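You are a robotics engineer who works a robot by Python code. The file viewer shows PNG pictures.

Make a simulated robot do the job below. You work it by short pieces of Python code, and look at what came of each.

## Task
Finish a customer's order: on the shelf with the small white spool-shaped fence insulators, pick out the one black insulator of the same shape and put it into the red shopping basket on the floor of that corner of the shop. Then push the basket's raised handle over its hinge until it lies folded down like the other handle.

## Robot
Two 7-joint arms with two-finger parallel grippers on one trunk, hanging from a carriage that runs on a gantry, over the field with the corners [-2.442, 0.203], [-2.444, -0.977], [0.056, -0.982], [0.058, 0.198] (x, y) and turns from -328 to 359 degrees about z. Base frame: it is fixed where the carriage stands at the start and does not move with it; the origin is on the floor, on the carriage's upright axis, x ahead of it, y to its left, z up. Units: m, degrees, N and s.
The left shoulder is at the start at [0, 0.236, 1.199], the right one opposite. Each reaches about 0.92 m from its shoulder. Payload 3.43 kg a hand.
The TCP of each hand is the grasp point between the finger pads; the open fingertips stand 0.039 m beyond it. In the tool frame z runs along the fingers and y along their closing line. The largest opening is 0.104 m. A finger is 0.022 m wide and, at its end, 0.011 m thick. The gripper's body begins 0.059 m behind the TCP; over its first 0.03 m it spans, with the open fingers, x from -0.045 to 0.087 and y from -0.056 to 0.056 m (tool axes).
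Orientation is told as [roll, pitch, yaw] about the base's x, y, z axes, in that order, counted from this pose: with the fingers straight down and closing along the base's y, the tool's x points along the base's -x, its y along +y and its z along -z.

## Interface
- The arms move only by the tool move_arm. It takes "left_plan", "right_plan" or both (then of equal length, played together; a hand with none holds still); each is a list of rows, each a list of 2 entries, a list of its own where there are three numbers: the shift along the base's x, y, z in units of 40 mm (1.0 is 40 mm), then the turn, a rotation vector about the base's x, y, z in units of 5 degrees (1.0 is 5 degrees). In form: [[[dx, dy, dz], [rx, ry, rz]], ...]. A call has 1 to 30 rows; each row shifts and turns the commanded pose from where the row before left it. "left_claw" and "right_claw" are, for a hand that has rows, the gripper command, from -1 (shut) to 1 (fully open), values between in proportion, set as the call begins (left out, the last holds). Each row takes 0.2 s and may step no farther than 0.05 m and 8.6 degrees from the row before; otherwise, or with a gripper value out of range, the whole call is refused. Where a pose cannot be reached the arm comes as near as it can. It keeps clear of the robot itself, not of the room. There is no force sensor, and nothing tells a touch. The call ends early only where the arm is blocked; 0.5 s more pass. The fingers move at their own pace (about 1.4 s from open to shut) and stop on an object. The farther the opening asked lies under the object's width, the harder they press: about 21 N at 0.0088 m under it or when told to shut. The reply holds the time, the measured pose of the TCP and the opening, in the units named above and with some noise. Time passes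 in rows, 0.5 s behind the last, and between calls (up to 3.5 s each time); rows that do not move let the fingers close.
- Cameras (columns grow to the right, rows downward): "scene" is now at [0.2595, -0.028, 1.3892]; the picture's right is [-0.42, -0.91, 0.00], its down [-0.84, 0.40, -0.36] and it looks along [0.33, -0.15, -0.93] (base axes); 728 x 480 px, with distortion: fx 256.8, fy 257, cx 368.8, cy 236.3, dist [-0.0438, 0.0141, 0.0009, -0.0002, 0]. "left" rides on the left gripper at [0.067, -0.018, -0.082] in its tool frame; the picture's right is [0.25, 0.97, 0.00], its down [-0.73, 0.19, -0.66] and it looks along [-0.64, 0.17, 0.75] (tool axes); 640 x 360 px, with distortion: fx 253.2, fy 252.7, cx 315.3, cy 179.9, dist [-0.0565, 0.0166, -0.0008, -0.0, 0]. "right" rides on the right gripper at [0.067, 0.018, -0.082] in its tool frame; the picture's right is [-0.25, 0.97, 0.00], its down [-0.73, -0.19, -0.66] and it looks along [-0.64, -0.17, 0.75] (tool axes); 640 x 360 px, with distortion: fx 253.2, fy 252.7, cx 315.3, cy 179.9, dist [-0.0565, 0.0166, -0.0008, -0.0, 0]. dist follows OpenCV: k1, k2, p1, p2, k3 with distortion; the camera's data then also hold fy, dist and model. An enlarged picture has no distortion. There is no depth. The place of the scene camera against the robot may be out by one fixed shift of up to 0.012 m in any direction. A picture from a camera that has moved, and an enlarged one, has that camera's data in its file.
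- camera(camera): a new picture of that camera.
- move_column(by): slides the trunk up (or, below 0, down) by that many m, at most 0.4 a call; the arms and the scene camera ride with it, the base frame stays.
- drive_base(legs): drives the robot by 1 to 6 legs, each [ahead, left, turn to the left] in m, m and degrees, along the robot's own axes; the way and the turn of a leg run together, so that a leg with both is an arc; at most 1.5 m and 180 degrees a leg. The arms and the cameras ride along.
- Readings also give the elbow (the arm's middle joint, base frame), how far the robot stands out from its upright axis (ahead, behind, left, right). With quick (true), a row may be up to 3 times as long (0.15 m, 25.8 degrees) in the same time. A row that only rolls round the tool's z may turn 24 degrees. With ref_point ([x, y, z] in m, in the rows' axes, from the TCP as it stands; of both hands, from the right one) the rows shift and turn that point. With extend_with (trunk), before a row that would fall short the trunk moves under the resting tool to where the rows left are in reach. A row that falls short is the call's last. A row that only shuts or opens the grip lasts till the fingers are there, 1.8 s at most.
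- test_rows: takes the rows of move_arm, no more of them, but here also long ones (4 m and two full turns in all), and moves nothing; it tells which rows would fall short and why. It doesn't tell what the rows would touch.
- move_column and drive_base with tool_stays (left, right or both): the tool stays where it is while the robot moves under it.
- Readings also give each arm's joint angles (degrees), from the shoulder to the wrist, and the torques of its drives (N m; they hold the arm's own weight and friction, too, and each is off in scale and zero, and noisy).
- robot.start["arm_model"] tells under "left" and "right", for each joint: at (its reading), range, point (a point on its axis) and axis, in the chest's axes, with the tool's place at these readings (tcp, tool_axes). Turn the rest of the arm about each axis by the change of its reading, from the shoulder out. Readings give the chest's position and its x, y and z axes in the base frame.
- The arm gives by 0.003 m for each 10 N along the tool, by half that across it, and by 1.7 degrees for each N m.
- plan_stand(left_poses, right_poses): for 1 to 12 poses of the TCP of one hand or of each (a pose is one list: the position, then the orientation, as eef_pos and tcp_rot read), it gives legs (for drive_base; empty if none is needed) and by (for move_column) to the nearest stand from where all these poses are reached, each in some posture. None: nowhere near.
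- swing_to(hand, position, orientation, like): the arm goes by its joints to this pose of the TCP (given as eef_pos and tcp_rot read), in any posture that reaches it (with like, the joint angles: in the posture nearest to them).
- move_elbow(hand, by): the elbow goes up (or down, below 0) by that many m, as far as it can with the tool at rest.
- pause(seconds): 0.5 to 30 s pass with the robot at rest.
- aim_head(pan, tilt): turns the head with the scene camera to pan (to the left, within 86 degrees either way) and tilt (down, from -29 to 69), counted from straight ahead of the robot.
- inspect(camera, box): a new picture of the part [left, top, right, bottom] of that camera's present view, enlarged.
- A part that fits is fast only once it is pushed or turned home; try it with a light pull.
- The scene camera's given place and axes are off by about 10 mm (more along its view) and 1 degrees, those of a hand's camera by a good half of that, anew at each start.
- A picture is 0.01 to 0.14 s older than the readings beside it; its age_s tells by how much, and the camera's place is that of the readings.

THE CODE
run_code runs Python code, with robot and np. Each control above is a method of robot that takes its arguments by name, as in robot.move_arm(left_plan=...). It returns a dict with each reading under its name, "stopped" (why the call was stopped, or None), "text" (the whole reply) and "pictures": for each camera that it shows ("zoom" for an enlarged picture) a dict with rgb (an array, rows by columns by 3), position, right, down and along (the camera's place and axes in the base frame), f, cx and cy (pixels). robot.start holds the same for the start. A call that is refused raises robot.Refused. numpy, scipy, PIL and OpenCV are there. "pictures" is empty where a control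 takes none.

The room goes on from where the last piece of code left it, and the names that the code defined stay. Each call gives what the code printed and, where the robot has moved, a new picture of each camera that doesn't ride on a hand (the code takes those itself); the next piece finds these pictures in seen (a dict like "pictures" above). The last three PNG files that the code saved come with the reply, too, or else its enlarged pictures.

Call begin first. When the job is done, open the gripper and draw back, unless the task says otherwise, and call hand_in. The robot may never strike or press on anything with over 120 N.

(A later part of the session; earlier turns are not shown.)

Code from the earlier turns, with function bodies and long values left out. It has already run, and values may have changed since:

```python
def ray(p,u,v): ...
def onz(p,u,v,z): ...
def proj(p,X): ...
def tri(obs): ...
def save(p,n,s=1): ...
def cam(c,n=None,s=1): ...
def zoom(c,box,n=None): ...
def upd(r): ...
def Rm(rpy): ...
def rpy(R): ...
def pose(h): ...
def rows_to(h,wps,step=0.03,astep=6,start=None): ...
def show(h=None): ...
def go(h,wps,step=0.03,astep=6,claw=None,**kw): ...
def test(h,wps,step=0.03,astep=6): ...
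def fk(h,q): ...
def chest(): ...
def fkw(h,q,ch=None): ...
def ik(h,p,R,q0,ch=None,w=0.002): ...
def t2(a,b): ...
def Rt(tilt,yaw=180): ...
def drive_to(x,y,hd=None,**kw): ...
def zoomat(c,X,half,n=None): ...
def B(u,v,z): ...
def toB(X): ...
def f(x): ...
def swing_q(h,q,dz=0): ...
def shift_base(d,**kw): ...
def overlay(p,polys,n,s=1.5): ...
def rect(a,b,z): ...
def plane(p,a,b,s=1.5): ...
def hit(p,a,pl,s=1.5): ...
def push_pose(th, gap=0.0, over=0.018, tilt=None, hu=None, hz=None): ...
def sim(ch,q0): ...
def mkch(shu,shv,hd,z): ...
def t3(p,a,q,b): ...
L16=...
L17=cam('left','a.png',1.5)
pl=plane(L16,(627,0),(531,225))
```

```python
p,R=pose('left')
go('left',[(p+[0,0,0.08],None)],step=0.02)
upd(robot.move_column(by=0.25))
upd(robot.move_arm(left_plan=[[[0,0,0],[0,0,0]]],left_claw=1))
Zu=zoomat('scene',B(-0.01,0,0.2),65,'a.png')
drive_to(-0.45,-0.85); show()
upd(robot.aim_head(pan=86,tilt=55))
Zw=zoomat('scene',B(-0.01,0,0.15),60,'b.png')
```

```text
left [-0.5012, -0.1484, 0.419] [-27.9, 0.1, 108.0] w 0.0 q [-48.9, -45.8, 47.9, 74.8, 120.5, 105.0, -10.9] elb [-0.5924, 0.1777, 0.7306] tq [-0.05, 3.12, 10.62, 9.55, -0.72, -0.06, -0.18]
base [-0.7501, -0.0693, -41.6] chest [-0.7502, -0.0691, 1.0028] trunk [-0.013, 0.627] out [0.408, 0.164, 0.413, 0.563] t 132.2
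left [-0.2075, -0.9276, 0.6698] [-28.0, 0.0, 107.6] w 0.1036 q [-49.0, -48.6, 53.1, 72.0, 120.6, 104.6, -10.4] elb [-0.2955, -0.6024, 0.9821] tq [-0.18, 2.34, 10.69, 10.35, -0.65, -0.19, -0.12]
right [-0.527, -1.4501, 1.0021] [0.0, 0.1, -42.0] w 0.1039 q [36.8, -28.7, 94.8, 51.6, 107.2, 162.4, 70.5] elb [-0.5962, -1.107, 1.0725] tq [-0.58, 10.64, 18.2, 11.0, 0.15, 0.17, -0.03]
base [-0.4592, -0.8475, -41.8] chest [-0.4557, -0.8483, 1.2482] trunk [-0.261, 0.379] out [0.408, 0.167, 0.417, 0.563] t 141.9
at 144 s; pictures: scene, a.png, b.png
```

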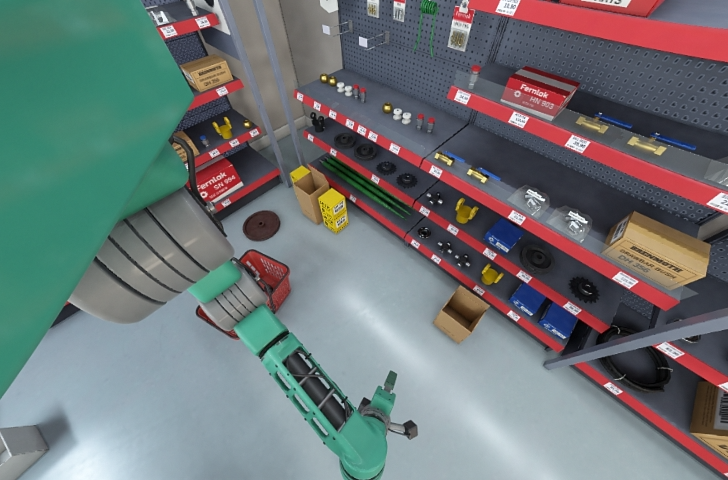

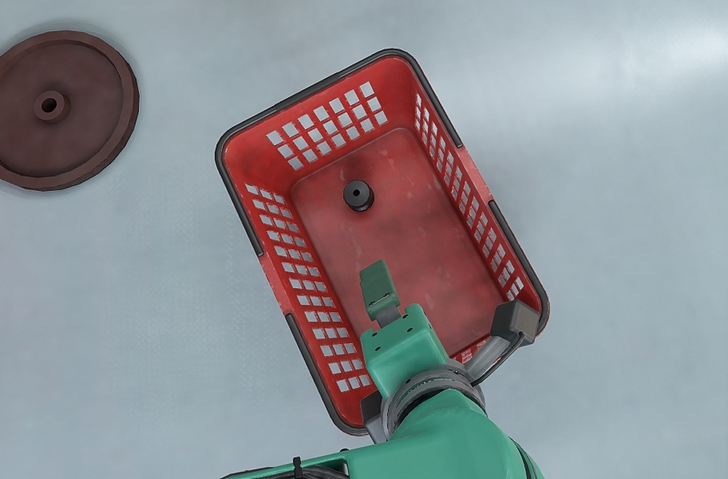

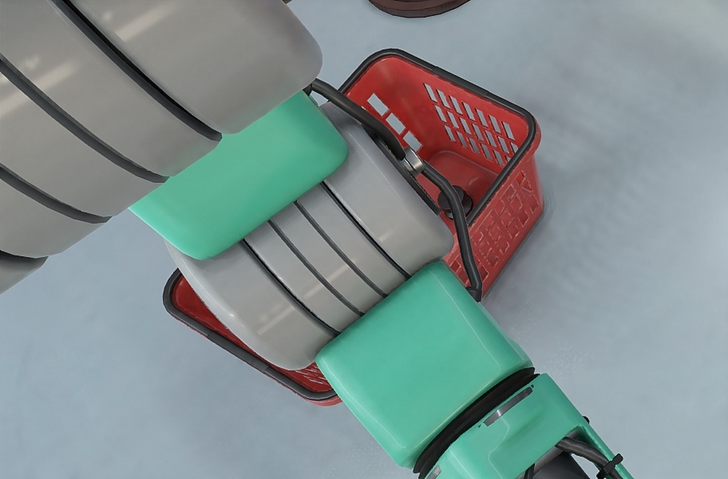

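```python
zoomat('left',B(-0.01,0,0.15),75,'a.png')
drive_to(-0.25,-0.5)
upd(robot.aim_head(pan=86,tilt=69))
Zw=zoomat('scene',B(-0.01,0,0.15),65,'b.png')
upd(robot.aim_head(pan=65,tilt=40))
zoomat('scene',[0.8,0.05,0.85],90,'c.png'); show()
```

```text
left [0.0047, -0.5794, 0.6691] [-28.0, 0.0, 107.8] w 0.1036 q [-49.0, -48.6, 53.1, 72.0, 120.6, 104.6, -10.4] elb [-0.0881, -0.2544, 0.9838] tq [-0.02, 2.47, 10.56, 9.91, -0.64, -0.11, -0.14]
right [-0.3163, -1.1045, 1.0017] [0.0, 0.0, -41.6] w 0.1039 q [36.8, -28.7, 94.8, 51.6, 107.3, 162.4, 70.5] elb [-0.3858, -0.7624, 1.0761] tq [-0.57, 11.03, 18.75, 10.28, 0.02, 0.18, -0.05]
base [-0.2472, -0.5017, -41.5] chest [-0.2467, -0.5013, 1.2481] trunk [-0.261, 0.379] out [0.408, 0.167, 0.417, 0.563] t 148.9
at 149 s; pictures: scene, a.png, b.png, c.png
```

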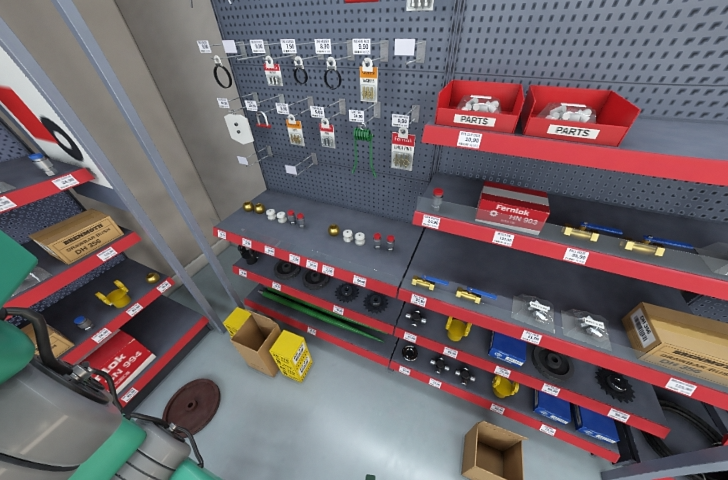

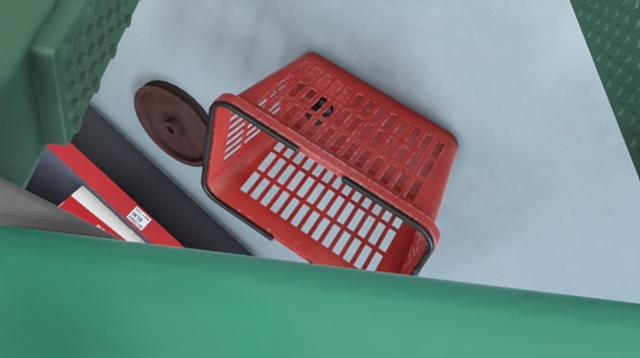

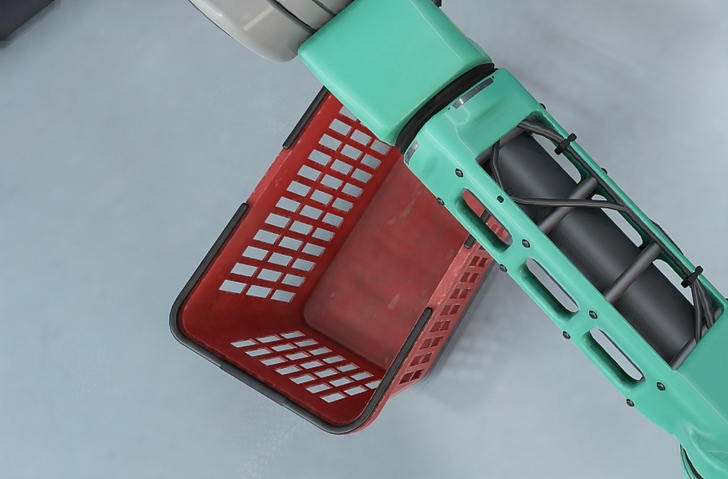

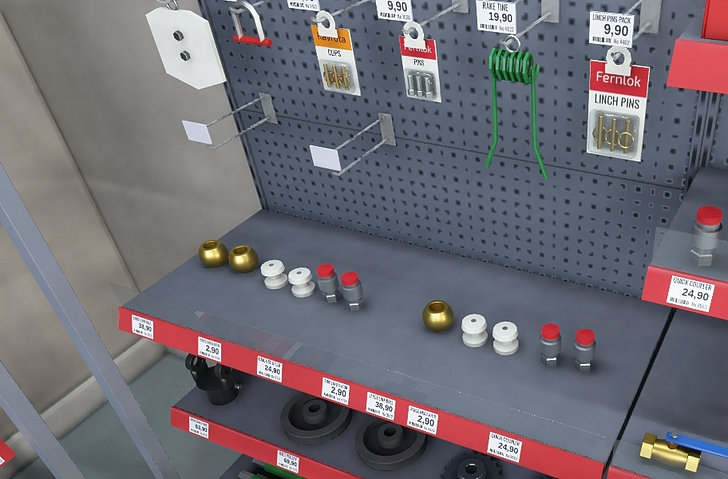

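Request:
hand_in()

```text
Handed in.
```

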